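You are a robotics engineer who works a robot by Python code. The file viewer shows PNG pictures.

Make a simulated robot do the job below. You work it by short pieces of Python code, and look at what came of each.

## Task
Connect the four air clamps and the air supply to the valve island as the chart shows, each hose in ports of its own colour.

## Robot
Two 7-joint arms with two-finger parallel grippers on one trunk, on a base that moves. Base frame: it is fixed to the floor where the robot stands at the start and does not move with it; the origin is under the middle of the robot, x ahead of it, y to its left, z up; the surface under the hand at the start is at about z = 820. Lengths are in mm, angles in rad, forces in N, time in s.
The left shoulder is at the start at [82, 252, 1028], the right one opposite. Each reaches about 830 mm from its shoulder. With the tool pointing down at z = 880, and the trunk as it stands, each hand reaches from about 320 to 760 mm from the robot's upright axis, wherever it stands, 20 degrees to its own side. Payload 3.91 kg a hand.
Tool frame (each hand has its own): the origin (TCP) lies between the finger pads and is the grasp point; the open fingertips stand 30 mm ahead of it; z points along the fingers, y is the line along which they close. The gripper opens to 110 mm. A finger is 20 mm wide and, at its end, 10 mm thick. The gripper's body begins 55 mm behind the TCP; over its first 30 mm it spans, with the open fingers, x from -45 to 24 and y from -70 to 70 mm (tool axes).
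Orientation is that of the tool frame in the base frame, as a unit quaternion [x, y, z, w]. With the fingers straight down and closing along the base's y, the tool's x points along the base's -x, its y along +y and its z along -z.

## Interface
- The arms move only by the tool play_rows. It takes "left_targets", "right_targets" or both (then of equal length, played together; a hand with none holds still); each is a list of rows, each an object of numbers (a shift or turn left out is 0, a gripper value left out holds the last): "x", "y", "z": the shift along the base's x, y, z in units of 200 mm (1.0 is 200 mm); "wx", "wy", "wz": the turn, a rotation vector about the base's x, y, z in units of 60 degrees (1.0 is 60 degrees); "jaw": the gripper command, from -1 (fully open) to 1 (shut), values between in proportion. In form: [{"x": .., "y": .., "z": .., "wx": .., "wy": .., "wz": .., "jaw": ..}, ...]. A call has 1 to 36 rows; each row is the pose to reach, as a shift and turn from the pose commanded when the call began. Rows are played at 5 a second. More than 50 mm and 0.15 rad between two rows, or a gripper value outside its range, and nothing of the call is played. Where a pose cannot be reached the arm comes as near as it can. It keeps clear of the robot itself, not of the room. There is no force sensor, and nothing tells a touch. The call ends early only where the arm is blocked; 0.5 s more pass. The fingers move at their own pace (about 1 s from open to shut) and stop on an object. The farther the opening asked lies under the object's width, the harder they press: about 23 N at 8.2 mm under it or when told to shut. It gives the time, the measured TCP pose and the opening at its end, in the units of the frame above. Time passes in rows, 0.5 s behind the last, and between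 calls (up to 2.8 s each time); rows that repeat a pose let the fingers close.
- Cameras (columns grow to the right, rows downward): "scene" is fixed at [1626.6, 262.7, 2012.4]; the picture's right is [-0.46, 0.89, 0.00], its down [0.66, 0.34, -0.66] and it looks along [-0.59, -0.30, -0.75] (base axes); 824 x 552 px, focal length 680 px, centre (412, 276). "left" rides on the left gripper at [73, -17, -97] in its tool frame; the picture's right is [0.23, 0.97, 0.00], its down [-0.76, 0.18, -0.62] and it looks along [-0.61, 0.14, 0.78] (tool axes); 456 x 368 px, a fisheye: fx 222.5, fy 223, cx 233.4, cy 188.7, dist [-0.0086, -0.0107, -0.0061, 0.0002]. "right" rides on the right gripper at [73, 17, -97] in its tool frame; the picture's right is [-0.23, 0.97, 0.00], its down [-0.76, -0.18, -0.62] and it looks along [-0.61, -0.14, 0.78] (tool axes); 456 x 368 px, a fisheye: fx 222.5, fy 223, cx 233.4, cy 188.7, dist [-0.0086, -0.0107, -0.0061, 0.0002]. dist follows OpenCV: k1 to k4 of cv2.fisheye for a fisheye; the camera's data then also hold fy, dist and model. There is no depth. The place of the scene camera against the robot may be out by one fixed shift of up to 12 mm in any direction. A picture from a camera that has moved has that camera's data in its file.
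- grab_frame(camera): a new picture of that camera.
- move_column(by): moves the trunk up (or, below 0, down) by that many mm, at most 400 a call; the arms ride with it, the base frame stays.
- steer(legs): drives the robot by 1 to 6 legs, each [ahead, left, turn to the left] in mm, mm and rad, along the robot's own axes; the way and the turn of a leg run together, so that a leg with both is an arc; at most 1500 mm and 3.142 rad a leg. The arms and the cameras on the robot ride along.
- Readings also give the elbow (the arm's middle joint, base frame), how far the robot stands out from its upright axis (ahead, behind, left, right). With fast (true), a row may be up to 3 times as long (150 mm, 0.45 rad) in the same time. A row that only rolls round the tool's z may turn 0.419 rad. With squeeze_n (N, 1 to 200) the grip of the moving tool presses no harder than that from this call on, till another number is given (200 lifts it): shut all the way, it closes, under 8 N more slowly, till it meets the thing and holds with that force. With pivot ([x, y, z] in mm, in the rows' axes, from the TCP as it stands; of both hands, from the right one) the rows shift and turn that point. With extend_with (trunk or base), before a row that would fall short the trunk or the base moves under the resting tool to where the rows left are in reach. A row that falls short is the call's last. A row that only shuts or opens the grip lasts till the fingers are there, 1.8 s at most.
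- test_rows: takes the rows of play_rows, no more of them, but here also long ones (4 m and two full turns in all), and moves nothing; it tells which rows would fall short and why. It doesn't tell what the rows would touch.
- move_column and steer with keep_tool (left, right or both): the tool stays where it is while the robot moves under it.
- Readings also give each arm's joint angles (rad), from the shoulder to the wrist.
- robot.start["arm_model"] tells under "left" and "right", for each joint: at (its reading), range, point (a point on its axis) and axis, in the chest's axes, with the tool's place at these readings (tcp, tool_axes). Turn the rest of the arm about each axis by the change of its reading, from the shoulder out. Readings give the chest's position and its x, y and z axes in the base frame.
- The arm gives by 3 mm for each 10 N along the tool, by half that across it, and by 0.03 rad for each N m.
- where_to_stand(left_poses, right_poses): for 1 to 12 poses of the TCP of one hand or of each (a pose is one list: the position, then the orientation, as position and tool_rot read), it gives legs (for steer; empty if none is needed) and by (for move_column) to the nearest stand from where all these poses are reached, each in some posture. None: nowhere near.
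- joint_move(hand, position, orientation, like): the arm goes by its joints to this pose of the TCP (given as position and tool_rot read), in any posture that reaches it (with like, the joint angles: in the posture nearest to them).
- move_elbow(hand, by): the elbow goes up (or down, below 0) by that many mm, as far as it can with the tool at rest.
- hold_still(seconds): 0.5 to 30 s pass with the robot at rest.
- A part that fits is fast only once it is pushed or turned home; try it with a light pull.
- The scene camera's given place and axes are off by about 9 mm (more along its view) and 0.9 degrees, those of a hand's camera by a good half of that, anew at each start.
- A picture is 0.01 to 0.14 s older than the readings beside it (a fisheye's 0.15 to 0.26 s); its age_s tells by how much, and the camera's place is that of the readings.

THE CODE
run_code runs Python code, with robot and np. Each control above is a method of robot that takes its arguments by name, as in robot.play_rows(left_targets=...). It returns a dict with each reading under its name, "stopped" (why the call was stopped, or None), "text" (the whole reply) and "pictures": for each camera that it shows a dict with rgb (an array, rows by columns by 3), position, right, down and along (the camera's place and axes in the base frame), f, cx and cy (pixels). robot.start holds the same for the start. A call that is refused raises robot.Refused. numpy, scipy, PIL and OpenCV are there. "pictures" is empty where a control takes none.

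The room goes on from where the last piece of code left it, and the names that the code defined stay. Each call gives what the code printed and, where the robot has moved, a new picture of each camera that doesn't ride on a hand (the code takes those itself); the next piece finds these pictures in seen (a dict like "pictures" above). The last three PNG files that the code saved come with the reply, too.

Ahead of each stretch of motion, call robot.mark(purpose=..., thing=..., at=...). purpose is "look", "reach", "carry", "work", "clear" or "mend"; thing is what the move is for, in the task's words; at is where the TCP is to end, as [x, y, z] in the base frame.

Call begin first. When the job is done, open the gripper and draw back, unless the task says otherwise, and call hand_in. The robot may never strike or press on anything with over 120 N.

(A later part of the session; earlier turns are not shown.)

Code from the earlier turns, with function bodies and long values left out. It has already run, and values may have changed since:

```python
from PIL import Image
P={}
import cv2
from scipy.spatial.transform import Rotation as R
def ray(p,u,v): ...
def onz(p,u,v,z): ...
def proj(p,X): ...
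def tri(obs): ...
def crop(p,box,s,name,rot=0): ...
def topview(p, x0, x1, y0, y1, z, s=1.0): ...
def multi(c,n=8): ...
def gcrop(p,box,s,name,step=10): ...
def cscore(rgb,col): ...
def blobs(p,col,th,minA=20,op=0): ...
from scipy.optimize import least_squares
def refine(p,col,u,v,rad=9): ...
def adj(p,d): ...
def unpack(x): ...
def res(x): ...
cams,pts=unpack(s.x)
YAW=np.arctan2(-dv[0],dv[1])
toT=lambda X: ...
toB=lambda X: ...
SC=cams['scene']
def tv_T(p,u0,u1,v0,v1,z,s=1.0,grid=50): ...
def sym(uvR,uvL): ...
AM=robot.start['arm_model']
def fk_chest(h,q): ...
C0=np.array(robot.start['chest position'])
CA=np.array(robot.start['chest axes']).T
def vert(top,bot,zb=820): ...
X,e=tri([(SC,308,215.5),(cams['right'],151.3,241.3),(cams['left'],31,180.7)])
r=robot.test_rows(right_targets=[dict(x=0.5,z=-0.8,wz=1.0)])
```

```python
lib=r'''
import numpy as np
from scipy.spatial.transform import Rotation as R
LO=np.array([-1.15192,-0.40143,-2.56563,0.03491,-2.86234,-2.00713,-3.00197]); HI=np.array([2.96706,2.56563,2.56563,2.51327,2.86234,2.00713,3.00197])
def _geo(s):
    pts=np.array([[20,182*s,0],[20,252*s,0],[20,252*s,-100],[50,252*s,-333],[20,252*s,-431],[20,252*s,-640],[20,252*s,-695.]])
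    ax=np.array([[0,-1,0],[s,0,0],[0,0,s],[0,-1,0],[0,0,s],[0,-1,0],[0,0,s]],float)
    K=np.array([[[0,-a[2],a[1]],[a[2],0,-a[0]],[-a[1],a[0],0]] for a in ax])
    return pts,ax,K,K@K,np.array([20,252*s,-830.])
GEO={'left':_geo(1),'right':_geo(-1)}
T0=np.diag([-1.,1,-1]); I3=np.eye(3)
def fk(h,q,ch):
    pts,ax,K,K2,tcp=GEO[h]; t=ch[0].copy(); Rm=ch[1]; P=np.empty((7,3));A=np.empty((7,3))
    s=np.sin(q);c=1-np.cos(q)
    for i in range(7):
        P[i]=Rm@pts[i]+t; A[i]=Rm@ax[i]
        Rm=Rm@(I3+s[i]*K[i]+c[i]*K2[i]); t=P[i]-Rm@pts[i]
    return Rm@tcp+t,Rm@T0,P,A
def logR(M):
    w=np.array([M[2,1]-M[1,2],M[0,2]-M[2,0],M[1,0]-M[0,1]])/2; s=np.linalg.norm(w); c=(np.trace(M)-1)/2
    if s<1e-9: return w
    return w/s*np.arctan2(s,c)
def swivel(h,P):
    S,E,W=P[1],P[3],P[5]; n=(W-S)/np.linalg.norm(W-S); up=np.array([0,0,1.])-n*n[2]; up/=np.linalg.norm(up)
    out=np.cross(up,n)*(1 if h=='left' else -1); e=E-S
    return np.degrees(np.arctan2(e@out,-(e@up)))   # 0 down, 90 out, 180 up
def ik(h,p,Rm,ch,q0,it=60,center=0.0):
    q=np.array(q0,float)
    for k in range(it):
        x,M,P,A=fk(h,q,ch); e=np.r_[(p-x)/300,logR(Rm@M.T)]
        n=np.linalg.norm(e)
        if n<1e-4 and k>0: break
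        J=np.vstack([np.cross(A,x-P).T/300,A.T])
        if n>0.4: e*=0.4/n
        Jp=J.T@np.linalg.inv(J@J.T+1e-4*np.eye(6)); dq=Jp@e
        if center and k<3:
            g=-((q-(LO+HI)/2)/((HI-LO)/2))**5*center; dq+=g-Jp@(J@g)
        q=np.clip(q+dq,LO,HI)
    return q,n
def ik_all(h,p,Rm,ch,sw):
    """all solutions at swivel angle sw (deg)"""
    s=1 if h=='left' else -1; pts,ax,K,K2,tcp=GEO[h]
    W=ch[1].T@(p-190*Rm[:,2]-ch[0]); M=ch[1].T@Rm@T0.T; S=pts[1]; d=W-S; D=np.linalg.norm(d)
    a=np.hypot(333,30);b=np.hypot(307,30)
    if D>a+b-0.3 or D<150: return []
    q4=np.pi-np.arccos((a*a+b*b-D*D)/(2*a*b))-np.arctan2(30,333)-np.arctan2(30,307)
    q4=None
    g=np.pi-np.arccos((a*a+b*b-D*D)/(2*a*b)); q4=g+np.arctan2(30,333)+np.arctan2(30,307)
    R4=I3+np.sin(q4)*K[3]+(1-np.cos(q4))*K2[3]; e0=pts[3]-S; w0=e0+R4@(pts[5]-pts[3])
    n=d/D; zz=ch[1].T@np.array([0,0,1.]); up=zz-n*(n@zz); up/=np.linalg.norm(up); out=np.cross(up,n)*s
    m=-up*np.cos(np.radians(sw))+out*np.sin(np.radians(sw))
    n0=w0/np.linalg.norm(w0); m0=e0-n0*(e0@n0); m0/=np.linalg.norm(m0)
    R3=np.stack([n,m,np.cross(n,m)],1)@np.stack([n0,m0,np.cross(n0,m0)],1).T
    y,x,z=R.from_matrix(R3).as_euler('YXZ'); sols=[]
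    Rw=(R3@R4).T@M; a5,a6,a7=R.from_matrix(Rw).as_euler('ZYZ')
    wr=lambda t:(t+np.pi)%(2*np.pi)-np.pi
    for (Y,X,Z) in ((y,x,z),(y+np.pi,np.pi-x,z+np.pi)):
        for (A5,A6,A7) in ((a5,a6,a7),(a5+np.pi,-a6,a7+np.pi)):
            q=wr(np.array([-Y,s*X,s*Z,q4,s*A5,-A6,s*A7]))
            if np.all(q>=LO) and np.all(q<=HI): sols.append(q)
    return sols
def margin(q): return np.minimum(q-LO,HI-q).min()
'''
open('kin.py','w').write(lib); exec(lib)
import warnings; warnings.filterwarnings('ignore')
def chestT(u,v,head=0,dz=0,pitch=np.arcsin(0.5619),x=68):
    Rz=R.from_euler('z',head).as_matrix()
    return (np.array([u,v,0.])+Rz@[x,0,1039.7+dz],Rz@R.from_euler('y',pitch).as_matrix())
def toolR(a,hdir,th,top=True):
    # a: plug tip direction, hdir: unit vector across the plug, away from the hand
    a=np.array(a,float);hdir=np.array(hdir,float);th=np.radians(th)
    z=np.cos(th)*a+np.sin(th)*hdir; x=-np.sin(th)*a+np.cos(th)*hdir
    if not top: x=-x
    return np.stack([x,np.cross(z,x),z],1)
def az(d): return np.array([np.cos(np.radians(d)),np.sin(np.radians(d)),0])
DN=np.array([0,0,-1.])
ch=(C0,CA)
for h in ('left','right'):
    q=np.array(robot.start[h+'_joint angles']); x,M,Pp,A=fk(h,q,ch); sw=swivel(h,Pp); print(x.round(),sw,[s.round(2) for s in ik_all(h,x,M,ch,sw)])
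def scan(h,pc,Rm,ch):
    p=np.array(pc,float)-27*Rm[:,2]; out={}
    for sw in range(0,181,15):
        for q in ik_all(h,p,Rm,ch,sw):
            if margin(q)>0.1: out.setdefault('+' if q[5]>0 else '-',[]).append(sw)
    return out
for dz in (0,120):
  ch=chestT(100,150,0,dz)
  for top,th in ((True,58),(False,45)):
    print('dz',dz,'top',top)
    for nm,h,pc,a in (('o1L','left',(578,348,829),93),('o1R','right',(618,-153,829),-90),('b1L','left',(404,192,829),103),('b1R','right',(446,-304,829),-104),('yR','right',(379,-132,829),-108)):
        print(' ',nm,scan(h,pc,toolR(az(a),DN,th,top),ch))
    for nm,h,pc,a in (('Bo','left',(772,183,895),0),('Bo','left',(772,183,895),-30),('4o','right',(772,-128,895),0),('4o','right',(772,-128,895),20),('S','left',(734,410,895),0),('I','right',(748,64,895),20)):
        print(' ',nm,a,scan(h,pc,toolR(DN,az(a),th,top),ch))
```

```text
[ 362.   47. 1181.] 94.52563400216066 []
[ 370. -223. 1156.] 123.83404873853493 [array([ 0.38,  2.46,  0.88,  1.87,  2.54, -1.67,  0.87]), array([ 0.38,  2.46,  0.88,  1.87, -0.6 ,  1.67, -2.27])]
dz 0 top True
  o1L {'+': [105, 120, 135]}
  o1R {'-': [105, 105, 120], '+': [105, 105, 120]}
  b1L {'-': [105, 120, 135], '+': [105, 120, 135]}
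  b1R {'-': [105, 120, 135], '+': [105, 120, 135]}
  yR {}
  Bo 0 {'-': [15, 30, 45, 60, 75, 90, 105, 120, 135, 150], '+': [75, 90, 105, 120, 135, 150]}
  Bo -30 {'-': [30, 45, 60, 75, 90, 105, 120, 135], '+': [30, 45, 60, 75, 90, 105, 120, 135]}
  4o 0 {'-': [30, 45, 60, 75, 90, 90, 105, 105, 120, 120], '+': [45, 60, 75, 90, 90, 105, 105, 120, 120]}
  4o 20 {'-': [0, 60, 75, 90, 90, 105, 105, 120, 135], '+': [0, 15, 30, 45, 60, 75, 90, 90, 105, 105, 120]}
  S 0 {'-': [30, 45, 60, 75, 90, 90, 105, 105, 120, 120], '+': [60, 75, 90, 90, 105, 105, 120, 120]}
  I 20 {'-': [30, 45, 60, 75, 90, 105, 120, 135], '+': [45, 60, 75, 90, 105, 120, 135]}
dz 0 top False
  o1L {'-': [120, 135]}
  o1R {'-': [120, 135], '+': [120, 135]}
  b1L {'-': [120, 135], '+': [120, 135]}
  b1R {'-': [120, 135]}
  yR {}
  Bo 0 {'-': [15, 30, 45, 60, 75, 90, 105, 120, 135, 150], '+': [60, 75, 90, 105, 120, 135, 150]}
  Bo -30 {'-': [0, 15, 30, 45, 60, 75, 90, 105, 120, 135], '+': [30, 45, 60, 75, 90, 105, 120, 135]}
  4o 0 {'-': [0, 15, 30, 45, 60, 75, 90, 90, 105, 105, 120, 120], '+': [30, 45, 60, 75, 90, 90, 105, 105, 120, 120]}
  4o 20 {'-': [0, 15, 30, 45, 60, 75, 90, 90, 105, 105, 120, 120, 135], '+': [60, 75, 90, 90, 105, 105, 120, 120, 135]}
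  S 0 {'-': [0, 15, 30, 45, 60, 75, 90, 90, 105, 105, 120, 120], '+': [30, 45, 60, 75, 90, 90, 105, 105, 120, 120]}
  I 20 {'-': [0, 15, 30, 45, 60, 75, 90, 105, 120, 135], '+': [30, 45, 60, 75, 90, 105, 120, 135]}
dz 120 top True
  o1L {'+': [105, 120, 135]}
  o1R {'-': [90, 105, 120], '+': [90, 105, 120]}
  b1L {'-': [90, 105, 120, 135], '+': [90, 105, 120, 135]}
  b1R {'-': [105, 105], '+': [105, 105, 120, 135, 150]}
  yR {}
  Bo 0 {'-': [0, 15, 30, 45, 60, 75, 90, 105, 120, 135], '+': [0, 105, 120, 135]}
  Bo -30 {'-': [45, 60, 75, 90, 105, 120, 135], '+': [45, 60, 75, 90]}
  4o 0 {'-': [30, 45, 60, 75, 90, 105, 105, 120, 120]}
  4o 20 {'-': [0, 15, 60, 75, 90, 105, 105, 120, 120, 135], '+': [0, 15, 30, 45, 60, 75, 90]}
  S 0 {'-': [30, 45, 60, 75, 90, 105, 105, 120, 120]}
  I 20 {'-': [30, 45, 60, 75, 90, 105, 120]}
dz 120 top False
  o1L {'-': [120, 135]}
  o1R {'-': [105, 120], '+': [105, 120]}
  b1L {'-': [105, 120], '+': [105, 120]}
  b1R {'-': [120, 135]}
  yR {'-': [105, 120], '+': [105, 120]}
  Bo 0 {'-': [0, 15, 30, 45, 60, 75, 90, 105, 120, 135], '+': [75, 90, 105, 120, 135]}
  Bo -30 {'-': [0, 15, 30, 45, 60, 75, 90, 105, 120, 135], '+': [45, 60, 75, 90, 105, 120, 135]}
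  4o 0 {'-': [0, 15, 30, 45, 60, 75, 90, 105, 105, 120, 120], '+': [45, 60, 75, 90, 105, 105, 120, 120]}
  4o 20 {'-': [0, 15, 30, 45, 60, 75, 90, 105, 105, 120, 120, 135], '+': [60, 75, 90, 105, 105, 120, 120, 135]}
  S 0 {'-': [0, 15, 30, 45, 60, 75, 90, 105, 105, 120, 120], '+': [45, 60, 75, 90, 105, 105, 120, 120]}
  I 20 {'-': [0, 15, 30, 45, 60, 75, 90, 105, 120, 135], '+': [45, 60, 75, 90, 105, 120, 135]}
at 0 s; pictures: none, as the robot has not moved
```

```python
np.set_printoptions(suppress=True,linewidth=170)
ch=chestT(80,130,0,100)
for top,th in ((True,62),(False,50)):
    print('top',top)
    for nm,h,pc,Rm in (('startL','left',(443,176,1181),toolR(az(0),DN,90,True)),('o1L','left',(578,348,829),toolR(az(93),DN,th,top)),('Bo0','left',(772,183,895),toolR(DN,az(0),th,top)),('Bo-30','left',(772,183,895),toolR(DN,az(-30),th,top)),
        ('startR','right',(450,-94,1155),toolR(az(0),DN,90,True)),('o1R','right',(618,-153,829),toolR(az(-90),DN,th,top)),('4o0','right',(772,-128,895),toolR(DN,az(0),th,top)),('4o30','right',(772,-128,895),toolR(DN,az(30),th,top))):
        for sw in (80,110):
            sol=ik_all(h,np.array(pc,float)-27*Rm[:,2],Rm,ch,sw)
            print(' ',nm,sw,[s.round(2) for s in sol], fk(h,sol[0],ch)[2][3].round() if sol else '')
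```

```text
top True
  startL 80 [] 
  startL 110 [array([ 2.87,  0.38, -1.5 ,  1.83,  2.3 , -1.7 ,  1.53]), array([ 2.87,  0.38, -1.5 ,  1.83, -0.85,  1.7 , -1.62])] [ 407.  476. 1338.]
  o1L 80 [] 
  o1L 110 [array([ 2.27,  0.46, -2.03,  1.77,  1.47, -1.63,  2.92]), array([ 2.27,  0.46, -2.03,  1.77, -1.67,  1.63, -0.22])] [ 474.  506. 1146.]
  Bo0 80 [array([ 1.83,  0.35, -1.53,  1.65,  0.17, -1.3 , -1.66])] [ 469.  470. 1022.]
  Bo0 110 [array([ 2.21,  0.28, -2.02,  1.65,  0.39, -1.19, -1.26]), array([ 2.21,  0.28, -2.02,  1.65, -2.76,  1.19,  1.89])] [ 492.  448. 1128.]
  Bo-30 80 [array([ 1.78,  0.57, -1.44,  1.68,  0.41, -0.7 , -2.15]), array([ 1.78,  0.57, -1.44,  1.68, -2.73,  0.7 ,  0.99])] [ 440.  538. 1021.]
  Bo-30 110 [array([ 2.21,  0.51, -2.04,  1.68,  0.21, -0.57, -1.5 ])] [ 469.  521. 1129.]
  startR 80 [array([ 2.57,  0.87, -1.2 ,  2.08,  2.17, -2.  ,  1.4 ]), array([ 2.57,  0.87, -1.2 ,  2.08, -0.97,  2.  , -1.75]), array([-0.58,  2.27,  1.94,  2.08,  2.17, -2.  ,  1.4 ]), array([-0.58,  2.27,  1.94,  2.08, -0.97,  2.  , -1.75])] [ 378. -358. 1230.]
  startR 110 [array([ 0.1 ,  2.29,  1.13,  2.08,  2.34, -1.63,  1.09]), array([ 0.1 ,  2.29,  1.13,  2.08, -0.8 ,  1.63, -2.05])] [ 291. -355. 1332.]
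  o1R 80 [array([ 1.81,  0.64, -1.4 ,  1.68,  1.01, -1.97,  2.54]), array([ 1.81,  0.64, -1.4 ,  1.68, -2.13,  1.97, -0.6 ])] [ 433. -298. 1034.]
  o1R 110 [array([ 2.26,  0.59, -2.03,  1.68,  1.38, -1.59,  2.69]), array([ 2.26,  0.59, -2.03,  1.68, -1.76,  1.59, -0.45]), array([-0.88,  2.56,  1.11,  1.68,  1.38, -1.59,  2.69]), array([-0.88,  2.56,  1.11,  1.68, -1.76,  1.59, -0.45])] [ 457. -284. 1143.]
  4o0 80 [array([ 1.65,  0.87, -1.29,  1.84,  0.22, -1.  , -1.87])] [ 375. -357. 1018.]
  4o0 110 [array([ 2.25,  0.82, -2.09,  1.84,  0.21, -0.9 , -1.35]), array([-0.89,  2.32,  1.05,  1.84,  0.21, -0.9 , -1.35])] [ 412. -347. 1134.]
  4o30 80 [array([ 1.57,  0.98, -1.14,  1.68,  1.01, -0.45, -2.88]), array([ 1.57,  0.98, -1.14,  1.68, -2.13,  0.45,  0.26])] [ 343. -383. 1021.]
  4o30 110 [array([ 2.24,  0.97, -2.07,  1.68,  0.29, -0.17, -1.79]), array([ 2.24,  0.97, -2.07,  1.68, -2.85,  0.17,  1.35]), array([-0.9 ,  2.18,  1.07,  1.68,  0.29, -0.17, -1.79]), array([-0.9 ,  2.18,  1.07,  1.68, -2.85,  0.17,  1.35])] [ 376. -381. 1129.]
top False
  startL 80 [] 
  startL 110 [array([ 2.87,  0.38, -1.5 ,  1.83,  2.3 , -1.7 ,  1.53]), array([ 2.87,  0.38, -1.5 ,  1.83, -0.85,  1.7 , -1.62])] [ 407.  476. 1338.]
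  o1L 80 [] 
  o1L 110 [array([ 2.21,  0.34, -2.03,  1.67,  1.43, -1.81, -0.18]), array([ 2.21,  0.34, -2.03,  1.67, -1.71,  1.81,  2.96])] [ 487.  469. 1128.]
  Bo0 80 [array([ 1.89,  0.34, -1.48,  1.58,  0.47, -1.31,  1.35]), array([ 1.89,  0.34, -1.48,  1.58, -2.67,  1.31, -1.79])] [ 477.  463. 1043.]
  Bo0 110 [array([ 2.26,  0.28, -1.98,  1.58,  0.7 , -1.1 ,  1.7 ]), array([ 2.26,  0.28, -1.98,  1.58, -2.44,  1.1 , -1.45])] [ 492.  447. 1147.]
  Bo-30 80 [array([ 1.87,  0.52, -1.43,  1.61,  0.75, -0.86,  0.76]), array([ 1.87,  0.52, -1.43,  1.61, -2.39,  0.86, -2.38])] [ 456.  522. 1042.]
  Bo-30 110 [array([ 2.27,  0.47, -2.01,  1.61,  0.78, -0.58,  1.19]), array([ 2.27,  0.47, -2.01,  1.61, -2.36,  0.58, -1.96])] [ 474.  508. 1148.]
  startR 80 [array([ 2.57,  0.87, -1.2 ,  2.08,  2.17, -2.  ,  1.4 ]), array([ 2.57,  0.87, -1.2 ,  2.08, -0.97,  2.  , -1.75]), array([-0.58,  2.27,  1.94,  2.08,  2.17, -2.  ,  1.4 ]), array([-0.58,  2.27,  1.94,  2.08, -0.97,  2.  , -1.75])] [ 378. -358. 1230.]
  startR 110 [array([ 0.1 ,  2.29,  1.13,  2.08,  2.34, -1.63,  1.09]), array([ 0.1 ,  2.29,  1.13,  2.08, -0.8 ,  1.63, -2.05])] [ 291. -355. 1332.]
  o1R 80 [] 
  o1R 110 [array([ 2.2 ,  0.48, -2.03,  1.62,  1.3 , -1.77, -0.4 ]), array([ 2.2 ,  0.48, -2.03,  1.62, -1.84,  1.77,  2.74])] [ 473. -252. 1126.]
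  4o0 80 [array([ 1.76,  0.84, -1.3 ,  1.77,  0.55, -1.08,  1.09]), array([ 1.76,  0.84, -1.3 ,  1.77, -2.59,  1.08, -2.05])] [ 392. -350. 1039.]
  4o0 110 [array([ 2.33,  0.79, -2.07,  1.77,  0.62, -0.85,  1.51]), array([ 2.33,  0.79, -2.07,  1.77, -2.52,  0.85, -1.63]), array([-0.82,  2.35,  1.07,  1.77,  0.62, -0.85,  1.51]), array([-0.82,  2.35,  1.07,  1.77, -2.52,  0.85, -1.63])] [ 417. -340. 1154.]
  4o30 80 [array([ 1.71,  0.94, -1.21,  1.64,  1.16, -0.71,  0.2 ]), array([ 1.71,  0.94, -1.21,  1.64, -1.98,  0.71, -2.94])] [ 366. -374. 1042.]
  4o30 110 [array([ 2.33,  0.91, -2.08,  1.64,  1.26, -0.34,  0.48]), array([ 2.33,  0.91, -2.08,  1.64, -1.88,  0.34, -2.67]), array([-0.82,  2.23,  1.06,  1.64,  1.26, -0.34,  0.48]), array([-0.82,  2.23,  1.06,  1.64, -1.88,  0.34, -2.67])] [ 389. -369. 1149.]
at 0 s; pictures: none, as the robot has not moved
```

```python
lib2=r'''
def box(c0,c1): 
    c0=np.array(c0,float);c1=np.array(c1,float); return ((c0+c1)/2,np.eye(3),np.abs(c1-c0)/2)
def make_obst():
    O={}
    BLc=np.array([501,-216,854.]);TLc=np.array([603,-221,1139.]);TRc=np.array([581,-641,1139.])
    e1=TRc-TLc;e2=TLc-BLc;l1=np.linalg.norm(e1);l2=np.linalg.norm(e2);e1/=l1;e2/=l2;e2-=e1*(e1@e2)
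    O['chart']=(BLc+e1*l1/2+e2*l2/2,np.stack([e1,e2,np.cross(e1,e2)],1),np.array([l1/2,l2/2,3]))
    O['sup1']=box((585,-308,820),(620,-298,1090)); O['sup2']=box((570,-558,820),(607,-548,1090))
    O['island']=box((696,-155,820),(797,92,875)); O['sol']=box((797,-150,820),(842,36,870))
    for n,v in dict(A=294.3,B=183.4,C=-248.1,D=-358.2).items():
        O['cl'+n]=box((696,v-21,820),(797,v+21,875)); O['red'+n]=box((827,v-11.5,820),(843,v+11.5,897))
    O['supply']=box((716,382,820),(808,439,875)); O['knob']=box((768,392,875),(806,428,918))
    O['table']=box((375,-672,780),(1036,622,820))
    return O
OBST=make_obst()
def sdist(X,r,O):
    best=(1e9,None)
    for n,(c,Rm,hw) in O.items():
        d=np.abs((X-c)@Rm)-hw; s=np.linalg.norm(np.maximum(d,0),axis=1)+np.minimum(d.max(1),0)-r
        m=s.min()
        if m<best[0]: best=(m,n,int(s.argmin()))
    return best
def arm_spheres(P,x,M):
    S,E,W=P[1],P[3],P[5]; X=[];r=[]
    for t in (0.3,0.55,0.8): X.append(S+(E-S)*t); r.append(58)
    X.append(E); r.append(68)
    for t,rr in ((0.0,48),(0.16,48),(0.36,76),(0.5,64),(0.68,48),(0.84,50)): X.append(W+(E-W)*t); r.append(rr)
    X.append(W+45*M[:,2]); r.append(44)
    return np.array(X),np.array(r,float)
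def hand_pts(h,gap=30):
    X=[];r=[]; s=-1 if h=='left' else 1
    for y in np.linspace(-64,64,9):
        for xx in (-28,-5,18):
            X.append((xx,y,-61));r.append(6)
        for xx in (-20,20):
            X.append((xx,y*0.95,-90));r.append(8); X.append((xx,y*0.95,-112));r.append(8)
    for y in (-14,14):
        for z in (-61,-85): X.append((-39,y,z));r.append(6)
    X.append((73,17*s,-102));r.append(23); X.append((45,17*s,-112));r.append(20)
    for sg in (-1,1):
        for z in np.arange(10,-56,-10):
            th=10 if z>-3 else 16
            for xx in (-7,7):
                X.append((xx*(1 if z>-3 else 1.3),sg*(gap/2+th-3),z));r.append(3)
    return np.array(X,float),np.array(r,float)
def hand_clear(h,x,M,gap=30,O=None):
    X,r=hand_pts(h,gap); O=O or OBST
    return sdist(X@M.T+x,r,O)
def arm_clear(h,q,ch,O=None):
    x,M,P,A=fk(h,q,ch); X,r=arm_spheres(P,x,M); return sdist(X,r,O or OBST)
'''
open('col.py','w').write(lib2); exec(lib2)
def Gtool(th,depth=7.0):
    t=np.radians(th); s=np.array([np.sin(t),0,np.cos(t)]); hh=np.array([-np.cos(t),0,np.sin(t)])
    c1=np.array([-10,0,30.]); return c1-depth*hh+s*depth*(np.tan(t)-1/np.tan(t))/2
print(Gtool(48),Gtool(55))
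def best(h,pc,Rm,ch,th):
    p=np.array(pc,float)-Rm@Gtool(th); out=[]
    for sw in range(30,151,10):
        for q in ik_all(h,p,Rm,ch,sw):
            if q[5]<0 and q[0]>0.8 and q[1]<1.7 and margin(q)>0.1 and arm_clear(h,q,ch)[0]>25: out.append(sw)
    return (min(out),max(out),len(out)) if out else None
th=50
tasks=(('o1L','left',(578,348,829),93,1),('o1R','right',(618,-153,829),-90,1),('b2L','left',(632,450,829),90,1),('b2R','right',(635,-52,829),-90,1),('yL','left',(470,360,829),90,1),('yR','right',(379,-132,829),-108,1),('b1L','left',(404,192,829),103,1),('b1R','right',(470,-180,829),-95,1),
 ('Bo','left',(772,183,895),-20,0),('4o','right',(772,-128,895),-15,0),('4b','right',(724,-128,895),-15,0),('Ab','left',(724,294,895),-10,0),('1b','right',(724,16,895),0,0))
for dz in (0,100,180):
 for u0,v0 in ((0,130),(0,200),(70,130),(70,200),(70,260)):
    ch=chestT(u0,v0,0,dz)
    print(dz,u0,v0,' '.join(f"{nm}:{(lambda b:'%d-%d'%b[:2] if b else 'X')(best(h,pc,toolR(az(a),DN,th,False) if k else toolR(DN,az(a),th,False),ch,th))}" for nm,h,pc,a,k in tasks))
```

```text
[-4.76933208  0.         25.29028545] [-3.89793622  0.         25.72728894]
0 0 130 o1L:120-140 o1R:110-140 b2L:100-130 b2R:110-140 yL:120-140 yR:110-130 b1L:120-150 b1R:120-130 Bo:50-140 4o:X 4b:120-130 Ab:60-130 1b:60-140
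0 0 200 o1L:120-140 o1R:100-130 b2L:110-140 b2R:110-140 yL:120-150 yR:120-120 b1L:120-130 b1R:110-120 Bo:40-140 4o:130-130 4b:100-120 Ab:60-140 1b:60-130
0 70 130 o1L:120-140 o1R:120-130 b2L:110-130 b2R:120-140 yL:120-140 yR:110-130 b1L:110-140 b1R:120-130 Bo:60-140 4o:X 4b:X Ab:70-130 1b:90-140
0 70 200 o1L:120-150 o1R:110-130 b2L:110-140 b2R:110-140 yL:120-140 yR:X b1L:110-130 b1R:110-120 Bo:60-140 4o:X 4b:120-120 Ab:70-140 1b:70-130
0 70 260 o1L:120-150 o1R:110-120 b2L:120-140 b2R:110-130 yL:120-150 yR:X b1L:X b1R:110-110 Bo:50-150 4o:X 4b:90-110 Ab:60-140 1b:70-120
100 0 130 o1L:100-140 o1R:90-130 b2L:90-130 b2R:90-140 yL:110-130 yR:110-130 b1L:110-140 b1R:110-130 Bo:30-140 4o:X 4b:30-130 Ab:30-130 1b:30-130
100 0 200 o1L:110-140 o1R:90-130 b2L:90-130 b2R:90-130 yL:110-140 yR:110-120 b1L:110-120 b1R:100-120 Bo:30-140 4o:30-130 4b:30-130 Ab:30-130 1b:30-130
100 70 130 o1L:110-130 o1R:110-130 b2L:100-130 b2R:100-140 yL:110-130 yR:100-130 b1L:100-140 b1R:110-120 Bo:40-130 4o:X 4b:X Ab:50-130 1b:50-130
100 70 200 o1L:110-140 o1R:100-130 b2L:100-130 b2R:100-130 yL:110-140 yR:110-120 b1L:100-110 b1R:110-120 Bo:30-140 4o:X 4b:X Ab:50-130 1b:50-130
100 70 260 o1L:110-140 o1R:90-130 b2L:100-140 b2R:100-130 yL:110-150 yR:110-110 b1L:X b1R:100-110 Bo:30-140 4o:40-40 4b:40-120 Ab:50-140 1b:50-120
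180 0 130 o1L:90-130 o1R:70-130 b2L:30-130 b2R:30-130 yL:100-130 yR:100-130 b1L:100-130 b1R:100-130 Bo:30-130 4o:30-30 4b:30-130 Ab:30-130 1b:30-130
180 0 200 o1L:90-130 o1R:30-130 b2L:50-130 b2R:30-130 yL:100-130 yR:100-120 b1L:100-100 b1R:100-120 Bo:30-130 4o:30-130 4b:30-130 Ab:30-130 1b:30-130
180 70 130 o1L:100-130 o1R:90-130 b2L:90-130 b2R:90-130 yL:100-130 yR:100-120 b1L:100-130 b1R:100-120 Bo:30-130 4o:X 4b:30-40 Ab:30-130 1b:30-130
180 70 200 o1L:100-130 o1R:90-130 b2L:90-130 b2R:90-130 yL:100-130 yR:100-120 b1L:100-100 b1R:100-120 Bo:30-130 4o:30-40 4b:30-70 Ab:30-130 1b:30-130
180 70 260 o1L:100-130 o1R:80-130 b2L:90-130 b2R:90-130 yL:100-130 yR:100-120 b1L:X b1R:100-120 Bo:30-140 4o:30-60 4b:30-120 Ab:30-130 1b:30-120
at 0 s; pictures: none, as the robot has not moved
```

```python
LOG=[]
def st(r):
    global S
    S=r
    print('t',r['clock'],'stopped',r['stopped'])
    for h in ('left','right'):
        print(h,toT(r[h+'_position']).round(1),np.round(r[h+'_tool_rot'],3),r[h+'_finger_gap'],np.round(r[h+'_joint angles'],2),toT(r[h+'_elbow']).round())
    print('base',r['robot x, y, heading'],'chest',r['chest position'],r['chest axes'][0],r['trunk travel left (down, up)'],r['stands out'])
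def pose(h,r=None):
    r=r or S; return np.array(r[h+'_position'],float),R.from_quat(r[h+'_tool_rot']).as_matrix()
PICS=[]
def snap(c,n=4,tag=''):
    ims=[];rs=[]
    for i in range(n):
        r=robot.grab_frame(camera=c); p=r['pictures'][c]; ims.append(p['rgb'].astype(float)); rs.append(r)
    p=dict(p); p['rgb']=np.clip(np.mean(ims,0)+0.5,0,255).astype(np.uint8); p['cam']=c; p['tag']=tag; p['r']={k:v for k,v in r.items() if k!='pictures'}; p['S']={k:v for k,v in S.items() if k!='pictures'}
    PICS.append(p); return p
S=robot.start
for c in P: P[c]['cam']=c; P[c]['tag']='start'; P[c]['S']={k:v for k,v in S.items() if k!='pictures'}; PICS.append(P[c])
robot.mark(purpose='reach',thing='orange hose',at=toB([615,-135,848]).round().tolist())
r=robot.move_column(by=170); st(r)
pr=snap('right');pl=snap('left'); print(pr['r'])
crop(pr,(0,0,456,368),3,'a.png',180); crop(pl,(0,0,456,368),3,'b.png',180)
```

```text
t 2.7 stopped None
left [ 324.8  170.2 1348.6] [ 0.     1.     0.    -0.001] 110.0 [ 2.5   0.27 -1.27  1.51  2.17 -2.01  1.47] [ 180.  402. 1391.]
right [ 425.2  -77.8 1322.6] [ 0.001  1.     0.001 -0.001] 110.3 [ 0.02  2.5   0.88  1.77 -0.65  1.66 -2.33] [ 292. -353. 1462.]
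base [-2.4, 1.9, 0.003] chest [24.8, 0.2, 1207.8] [0.9444, 0.0001, -0.3289] [-459.0, 55.0] [424.0, 280.0, 385.0, 512.0]
{'stopped': None, 'text': 'taken', 'taken': ''}
at 3 s; pictures: scene, a.png, b.png
```

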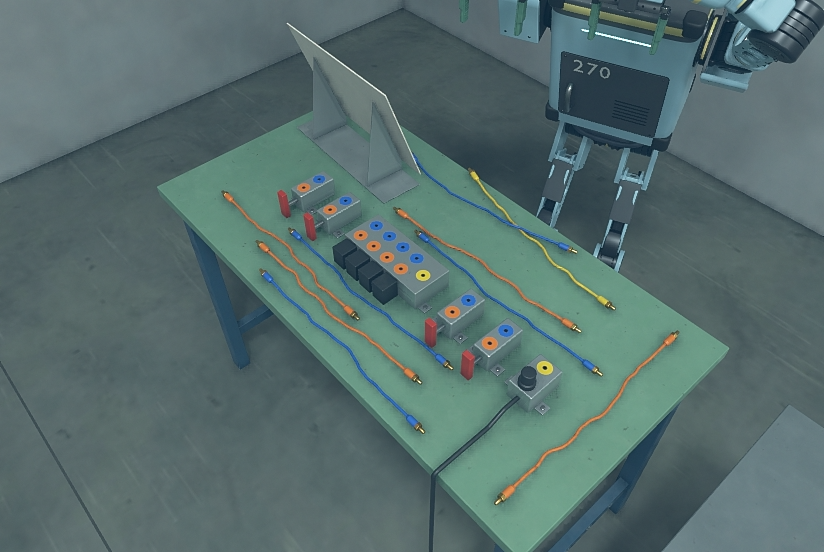

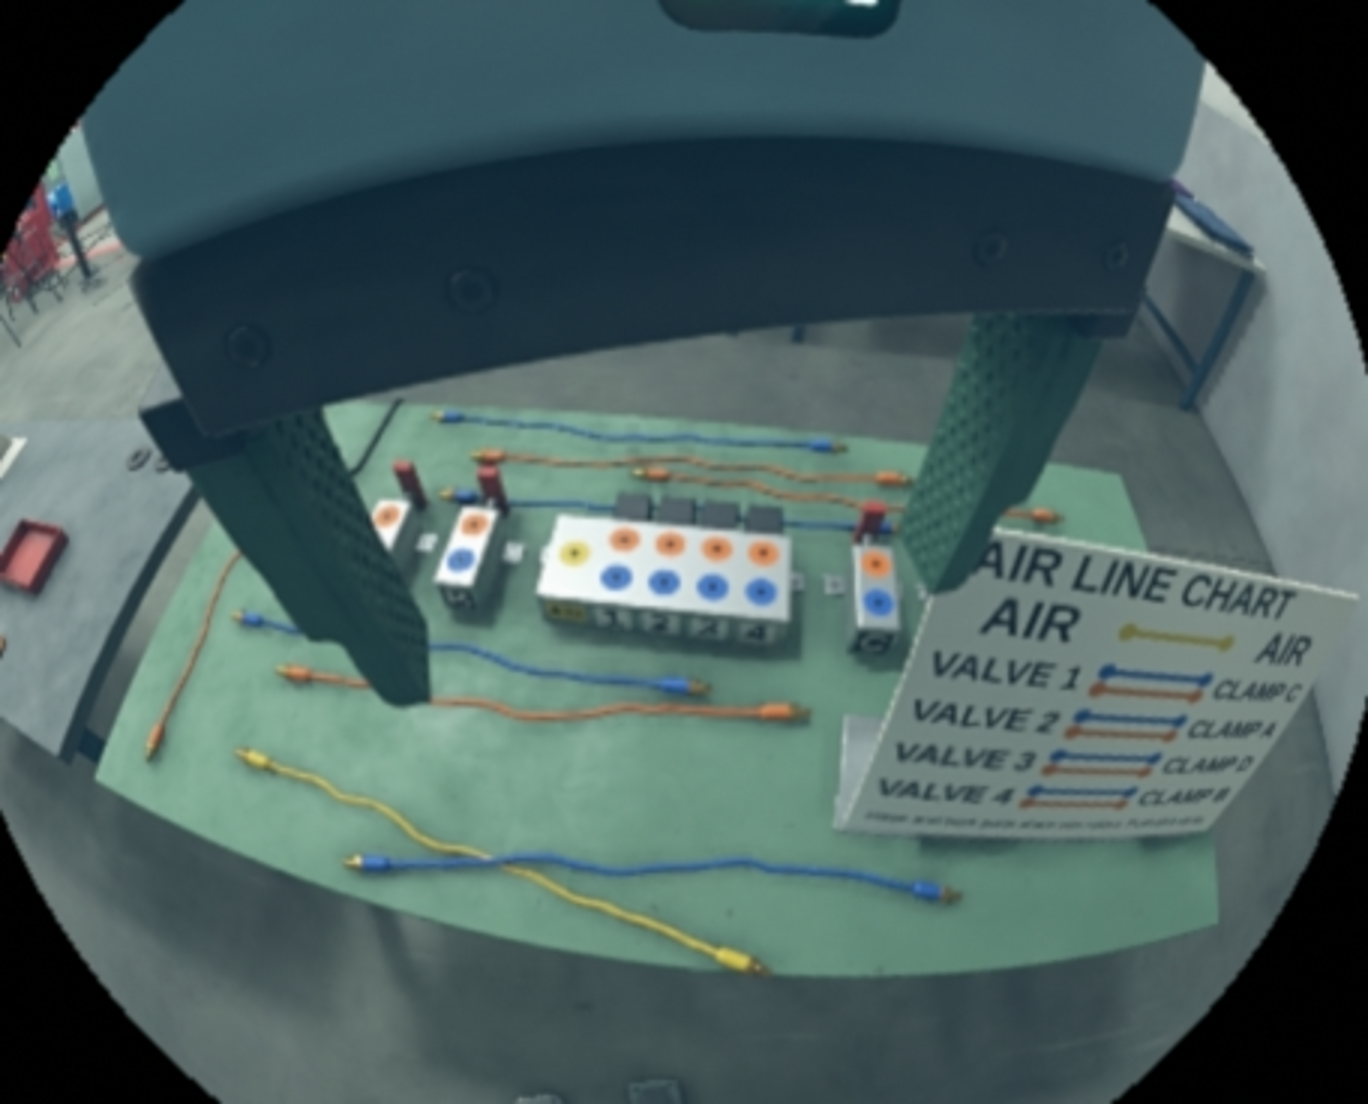

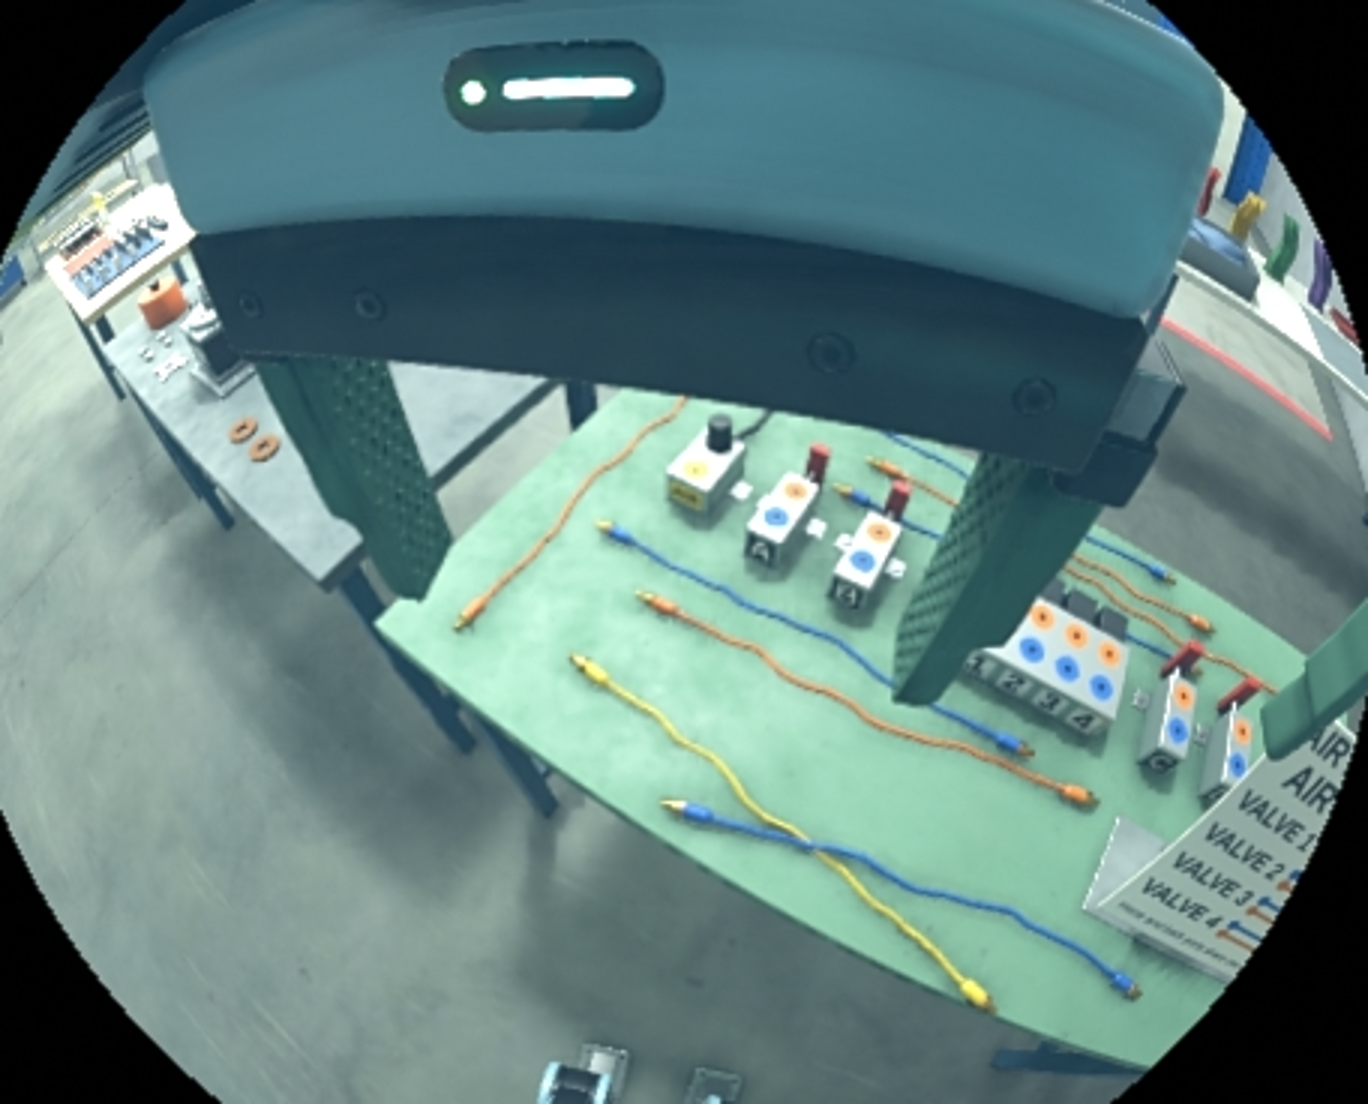

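```python
pr=snap('right',12)
def planeview(p,o,e1,e2,w,hh,s):
    a,b=np.meshgrid(np.arange(0,w,1/s),np.arange(0,hh,1/s))
    X=o+a[...,None]*e1+b[...,None]*e2
    uv=proj(p,toB(X.reshape(-1,3))).astype(np.float32)
    return cv2.remap(p['rgb'],uv[:,0].reshape(a.shape),uv[:,1].reshape(a.shape),cv2.INTER_LANCZOS4)
c,Rm,hw=OBST['chart']
im=planeview(pr,c-Rm[:,0]*230+Rm[:,1]*170,Rm[:,0],-Rm[:,1],470,345,3)
bl=cv2.GaussianBlur(im,(0,0),6); im=np.clip(im*2.2-bl*1.2,0,255).astype(np.uint8)
Image.fromarray(im).save('a.png')
crop(snap('left',8),(130,90,260,240),8,'b.png',180)
crop(pr,(130,120,340,200),7,'c.png',180)
```

```text
at 3 s; pictures: a.png, b.png, c.png
```

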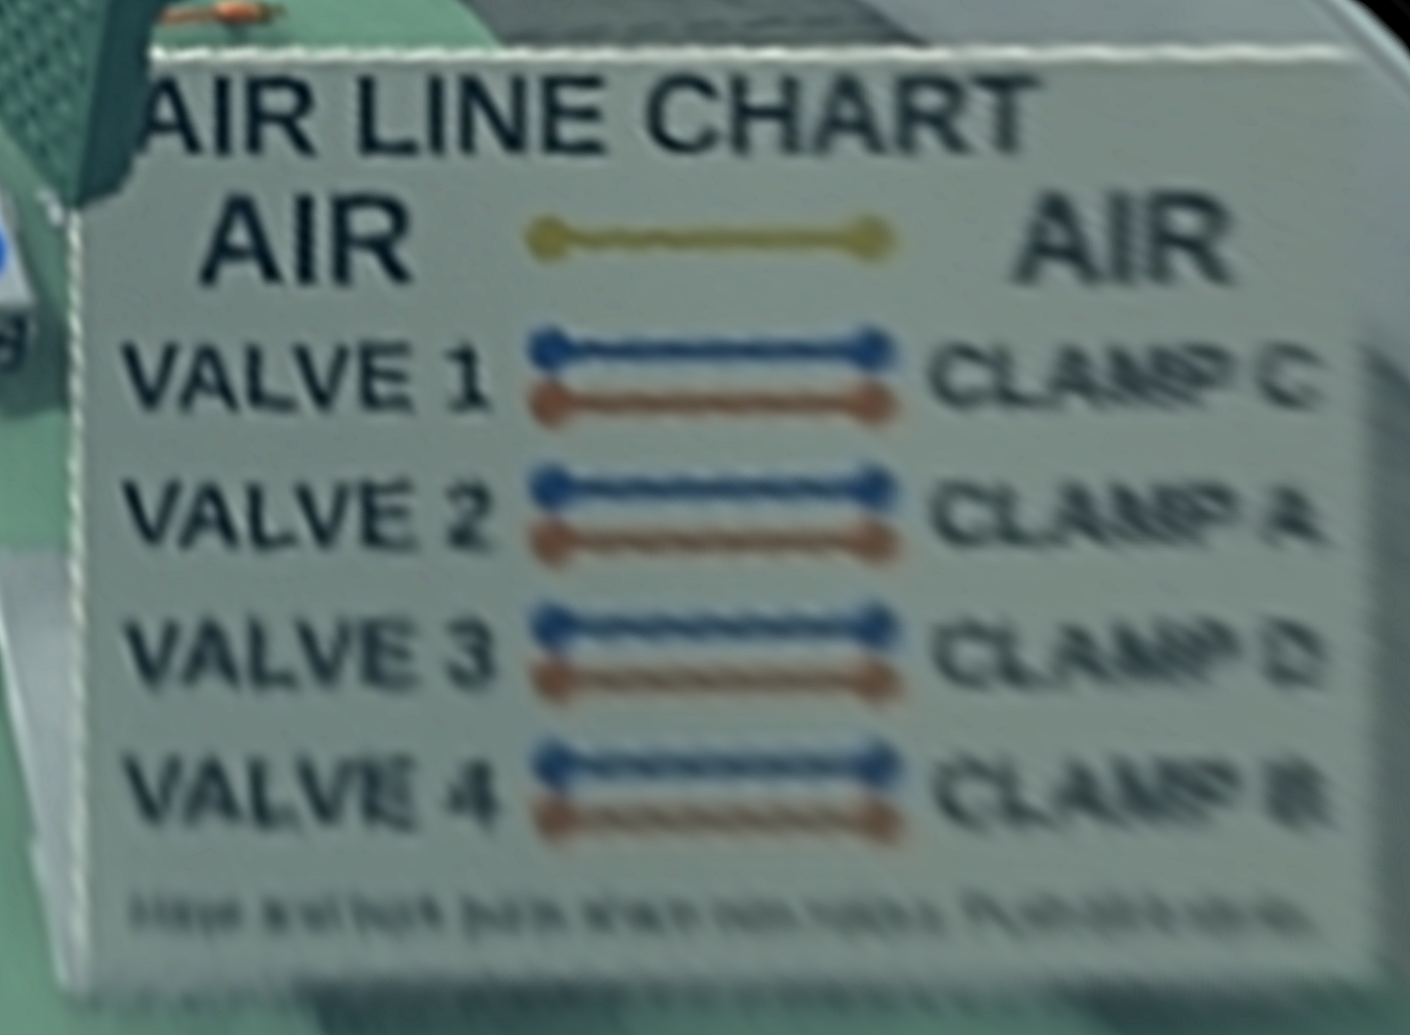

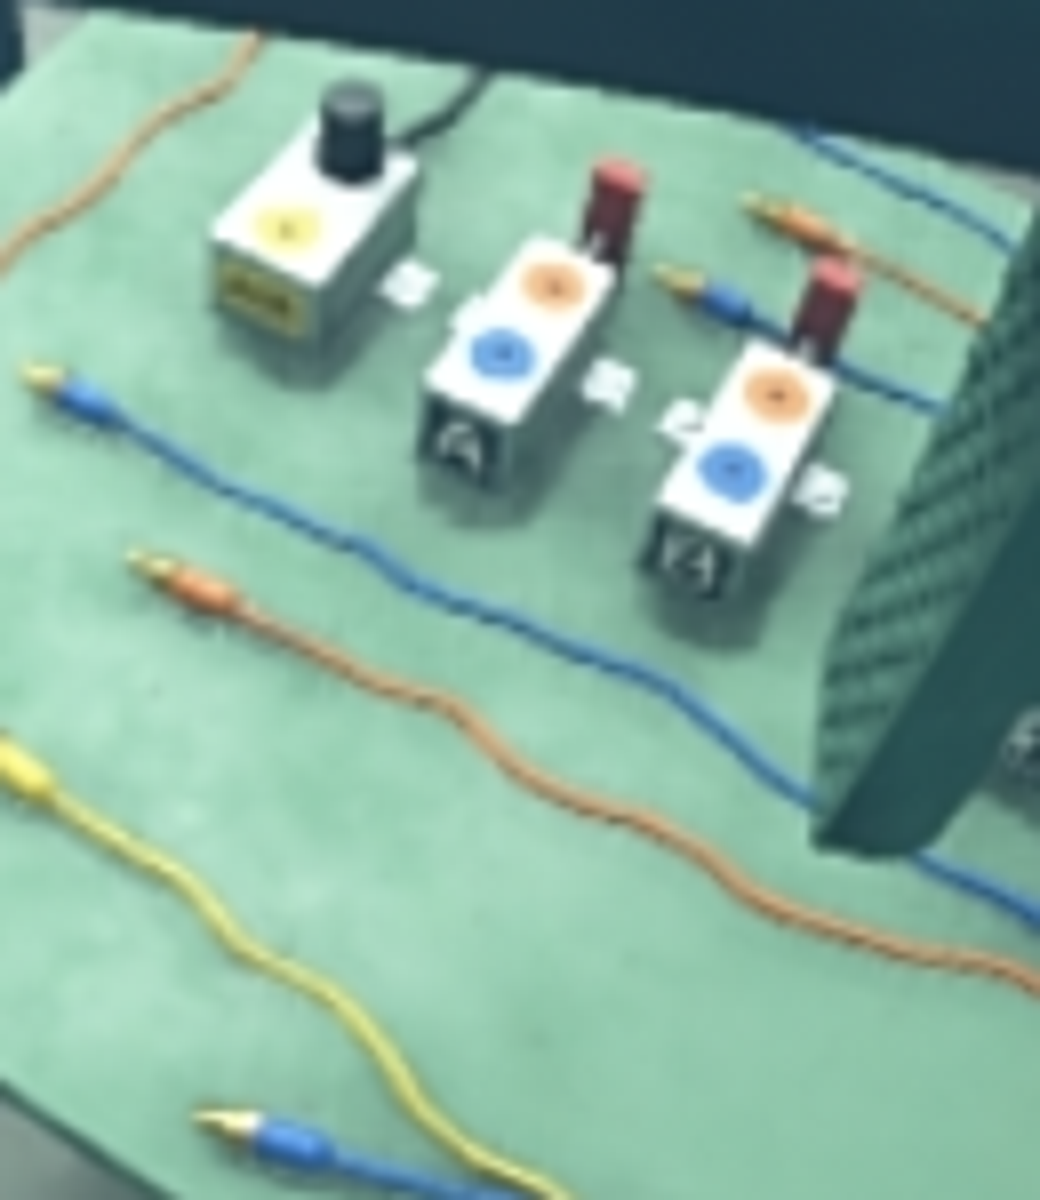

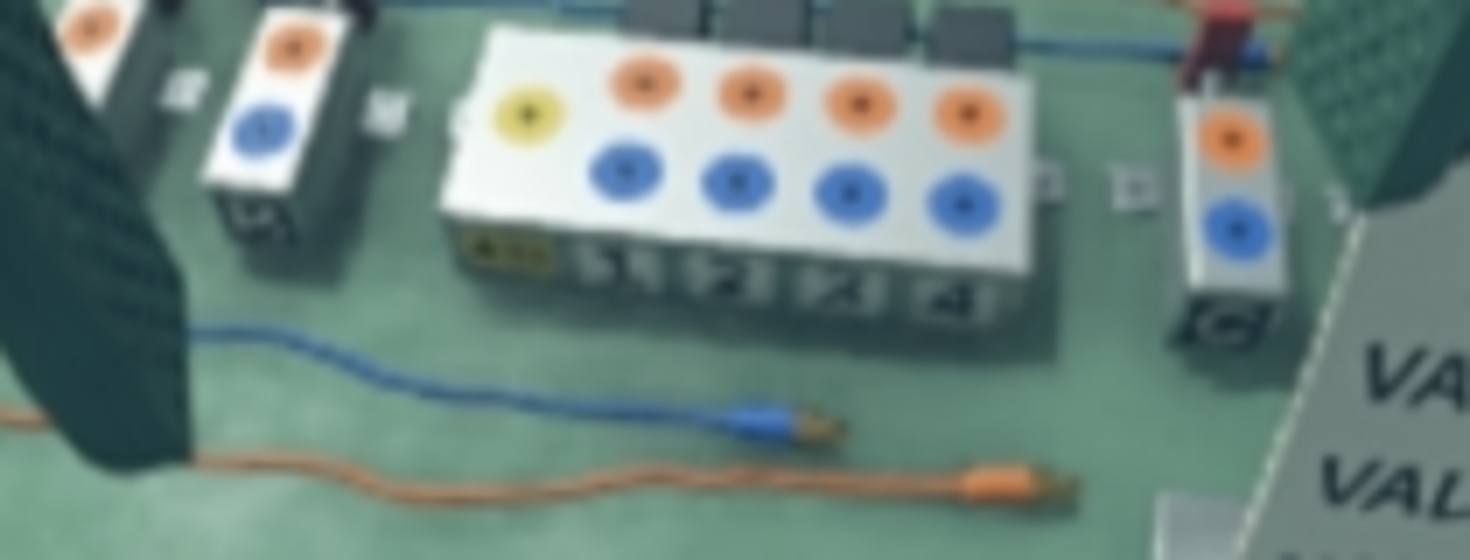

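```python
def chestH(u,v,head=0): return chestT(u,v,head,168,np.arcsin(0.3289),27)
th=48
for u0,v0 in ((40,170),(40,220),(80,170),(80,220),(80,260),(120,220),(120,260)):
    ch=chestH(u0,v0)
    print(u0,v0,' '.join(f"{nm}:{(lambda b:'%d-%d'%b[:2] if b else 'X')(best(h,pc,toolR(az(a),DN,th,False) if k else toolR(DN,az(a),th,False),ch,th))}" for nm,h,pc,a,k in tasks))
ch=chestH(70,220)
for a in (-10,-20,-30):
  Rm=toolR(DN,az(a),th,False); p=np.array((772,-128,895.))-Rm@Gtool(th)
  print(a,hand_clear('right',p,Rm))
  for sw in (30,50,70,90,110,130):
    for q in ik_all('right',p,Rm,ch,sw):
        if q[5]<0 and q[1]<1.7: print(sw,q.round(2),arm_clear('right',q,ch))
Rm=toolR(az(-90),DN,th,False); p=np.array((618,-153,829.))-Rm@Gtool(th); print(hand_clear('right',p,Rm))
for uv in ((1187,408),(798,340),(1255,268)):
    print(toT(onz(pr,455.5-uv[0]/3,367.5-uv[1]/3,0 if uv[1]>300 else 800)).round())
```

```text
40 170 o1L:90-130 o1R:70-130 b2L:70-130 b2R:60-130 yL:100-130 yR:100-120 b1L:100-120 b1R:100-130 Bo:30-130 4o:30-130 4b:30-130 Ab:30-130 1b:30-130
40 220 o1L:90-130 o1R:30-130 b2L:70-130 b2R:60-130 yL:100-130 yR:100-120 b1L:X b1R:100-120 Bo:30-130 4o:30-130 4b:30-130 Ab:30-130 1b:30-130
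80 170 o1L:100-130 o1R:90-130 b2L:90-130 b2R:90-130 yL:100-130 yR:100-120 b1L:100-120 b1R:100-120 Bo:30-130 4o:30-30 4b:30-130 Ab:30-130 1b:30-130
80 220 o1L:100-130 o1R:80-130 b2L:90-130 b2R:90-130 yL:100-130 yR:110-120 b1L:X b1R:100-120 Bo:30-140 4o:30-50 4b:40-120 Ab:30-130 1b:30-130
80 260 o1L:100-130 o1R:70-130 b2L:90-130 b2R:80-130 yL:100-130 yR:110-120 b1L:X b1R:100-120 Bo:30-140 4o:30-130 4b:50-120 Ab:30-130 1b:30-130
120 220 o1L:100-130 o1R:90-130 b2L:100-130 b2R:90-130 yL:100-130 yR:110-120 b1L:X b1R:100-120 Bo:30-140 4o:30-40 4b:60-120 Ab:30-130 1b:40-130
120 260 o1L:100-130 o1R:80-130 b2L:100-130 b2R:90-130 yL:100-140 yR:110-120 b1L:X b1R:100-120 Bo:30-140 4o:40-50 4b:60-120 Ab:30-130 1b:50-120
-10 (np.float64(18.4848797409212), 'island', 70)
30 [ 0.94  0.4  -0.31  1.41  0.2  -1.12  0.42] (np.float64(33.67287822830022), 'chart', 6)
50 [ 1.05  0.59 -0.63  1.41  0.34 -1.06  0.68] (np.float64(19.025725663565495), 'chart', 6)
70 [ 1.26  0.74 -1.03  1.41  0.46 -0.97  0.93] (np.float64(10.110568333906087), 'chart', 6)
90 [ 1.54  0.8  -1.51  1.41  0.56 -0.85  1.19] (np.float64(7.145836476165897), 'chart', 6)
110 [ 1.85  0.76 -2.    1.41  0.63 -0.72  1.46] (np.float64(9.904574447988637), 'chart', 6)
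130 [ 2.07  0.63 -2.42  1.41  0.64 -0.58  1.78] (np.float64(18.38362689418959), 'chart', 6)
-20 (np.float64(18.4848797409212), 'island', 70)
30 [ 0.97  0.36 -0.36  1.39  0.04 -1.2   0.64] (np.float64(51.79126884669654), 'chart', 6)
50 [ 1.09  0.55 -0.69  1.39  0.21 -1.17  0.89] (np.float64(35.890651120308405), 'chart', 6)
70 [ 1.29  0.68 -1.08  1.39  0.37 -1.1   1.13] (np.float64(25.835077995966813), 'chart', 6)
90 [ 1.57  0.74 -1.54  1.39  0.51 -1.01  1.37] (np.float64(22.49508459113612), 'chart', 6)
110 [ 1.85  0.7  -2.    1.39  0.63 -0.88  1.61] (np.float64(26.03809155443055), 'chart', 6)
130 [ 2.06  0.57 -2.4   1.39  0.72 -0.74  1.86] (np.float64(36.159567804624345), 'chart', 6)
-30 (np.float64(18.4848797409212), 'island', 70)
30 [ 1.02  0.32 -0.41  1.33 -0.09 -1.29  0.83] (np.float64(70.39271270156814), 'chart', 6)
50 [ 1.14  0.49 -0.74  1.33  0.11 -1.28  1.06] (np.float64(54.419016740979885), 'chart', 6)
70 [ 1.34  0.62 -1.13  1.33  0.31 -1.24  1.29] (np.float64(44.22992393182325), 'chart', 6)
90 [ 1.59  0.66 -1.56  1.33  0.5  -1.15  1.51] (np.float64(40.96405341042124), 'chart', 6)
110 [ 1.84  0.62 -1.99  1.33  0.67 -1.03  1.72] (np.float64(44.94471394796764), 'chart', 6)
130 [ 2.04  0.5  -2.38  1.33  0.82 -0.87  1.92] (np.float64(55.70948778041134), 'chart', 6)
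(np.float64(8.236075192091535), 'island', 0)
[ 2486. -2154.     0.]
[2459. -313.    0.]
[ 2401. -2064.   800.]
at 3 s; pictures: none, as the robot has not moved
```

```python
def leg_to(cur,tgt):
    x,y,hd=cur; X,Y,H=tgt; dth=(H-hd+np.pi)%(2*np.pi)-np.pi
    d=R.from_euler('z',-hd).as_matrix()[:2,:2]@np.array([X-x,Y-y])
    if abs(dth)>1e-4:
        V=np.array([[np.sin(dth),-(1-np.cos(dth))],[1-np.cos(dth),np.sin(dth)]])/dth; d=np.linalg.solve(V,d)
    return [float(d[0]),float(d[1]),float(dth)]
def baseB(u,v,hd=0):
    b=toB([u,v,0]); return (b[0],b[1],YAW+hd)
def baseT():
    x,y,hd=S['robot x, y, heading']; t=toT([x,y,0]); return np.array([t[0],t[1],hd-YAW])
leg=leg_to(S['robot x, y, heading'],baseB(45,200)); print(leg)
r=robot.steer(legs=[leg]); st(r); print(baseT())
pr=snap('right',6);pl=snap('left',6)
crop(pr,(0,0,456,368),3,'a.png',180); crop(pl,(0,0,456,368),3,'b.png',180)
```

```text
[83.39308802285332, 188.22260352005003, -0.3617175091358851]
t 5.3 stopped None
left [ 413.2  245.6 1349. ] [0.179 0.984 0.    0.001] 110.0 [ 2.5   0.27 -1.27  1.51  2.17 -2.01  1.47] [ 359.  512. 1396.]
right [ 418.2  -25.1 1324.8] [0.179 0.984 0.    0.001] 110.3 [ 0.02  2.5   0.89  1.77 -0.65  1.66 -2.33] [ 198. -233. 1467.]
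base [115.1, 170.3, -0.356] chest [138.3, 161.0, 1209.8] [0.8839, -0.3327, -0.3285] [-459.0, 55.0] [423.0, 280.0, 385.0, 512.0]
[ 47.98579155 199.86861637   0.00271751]
at 5 s; pictures: scene, a.png, b.png
```

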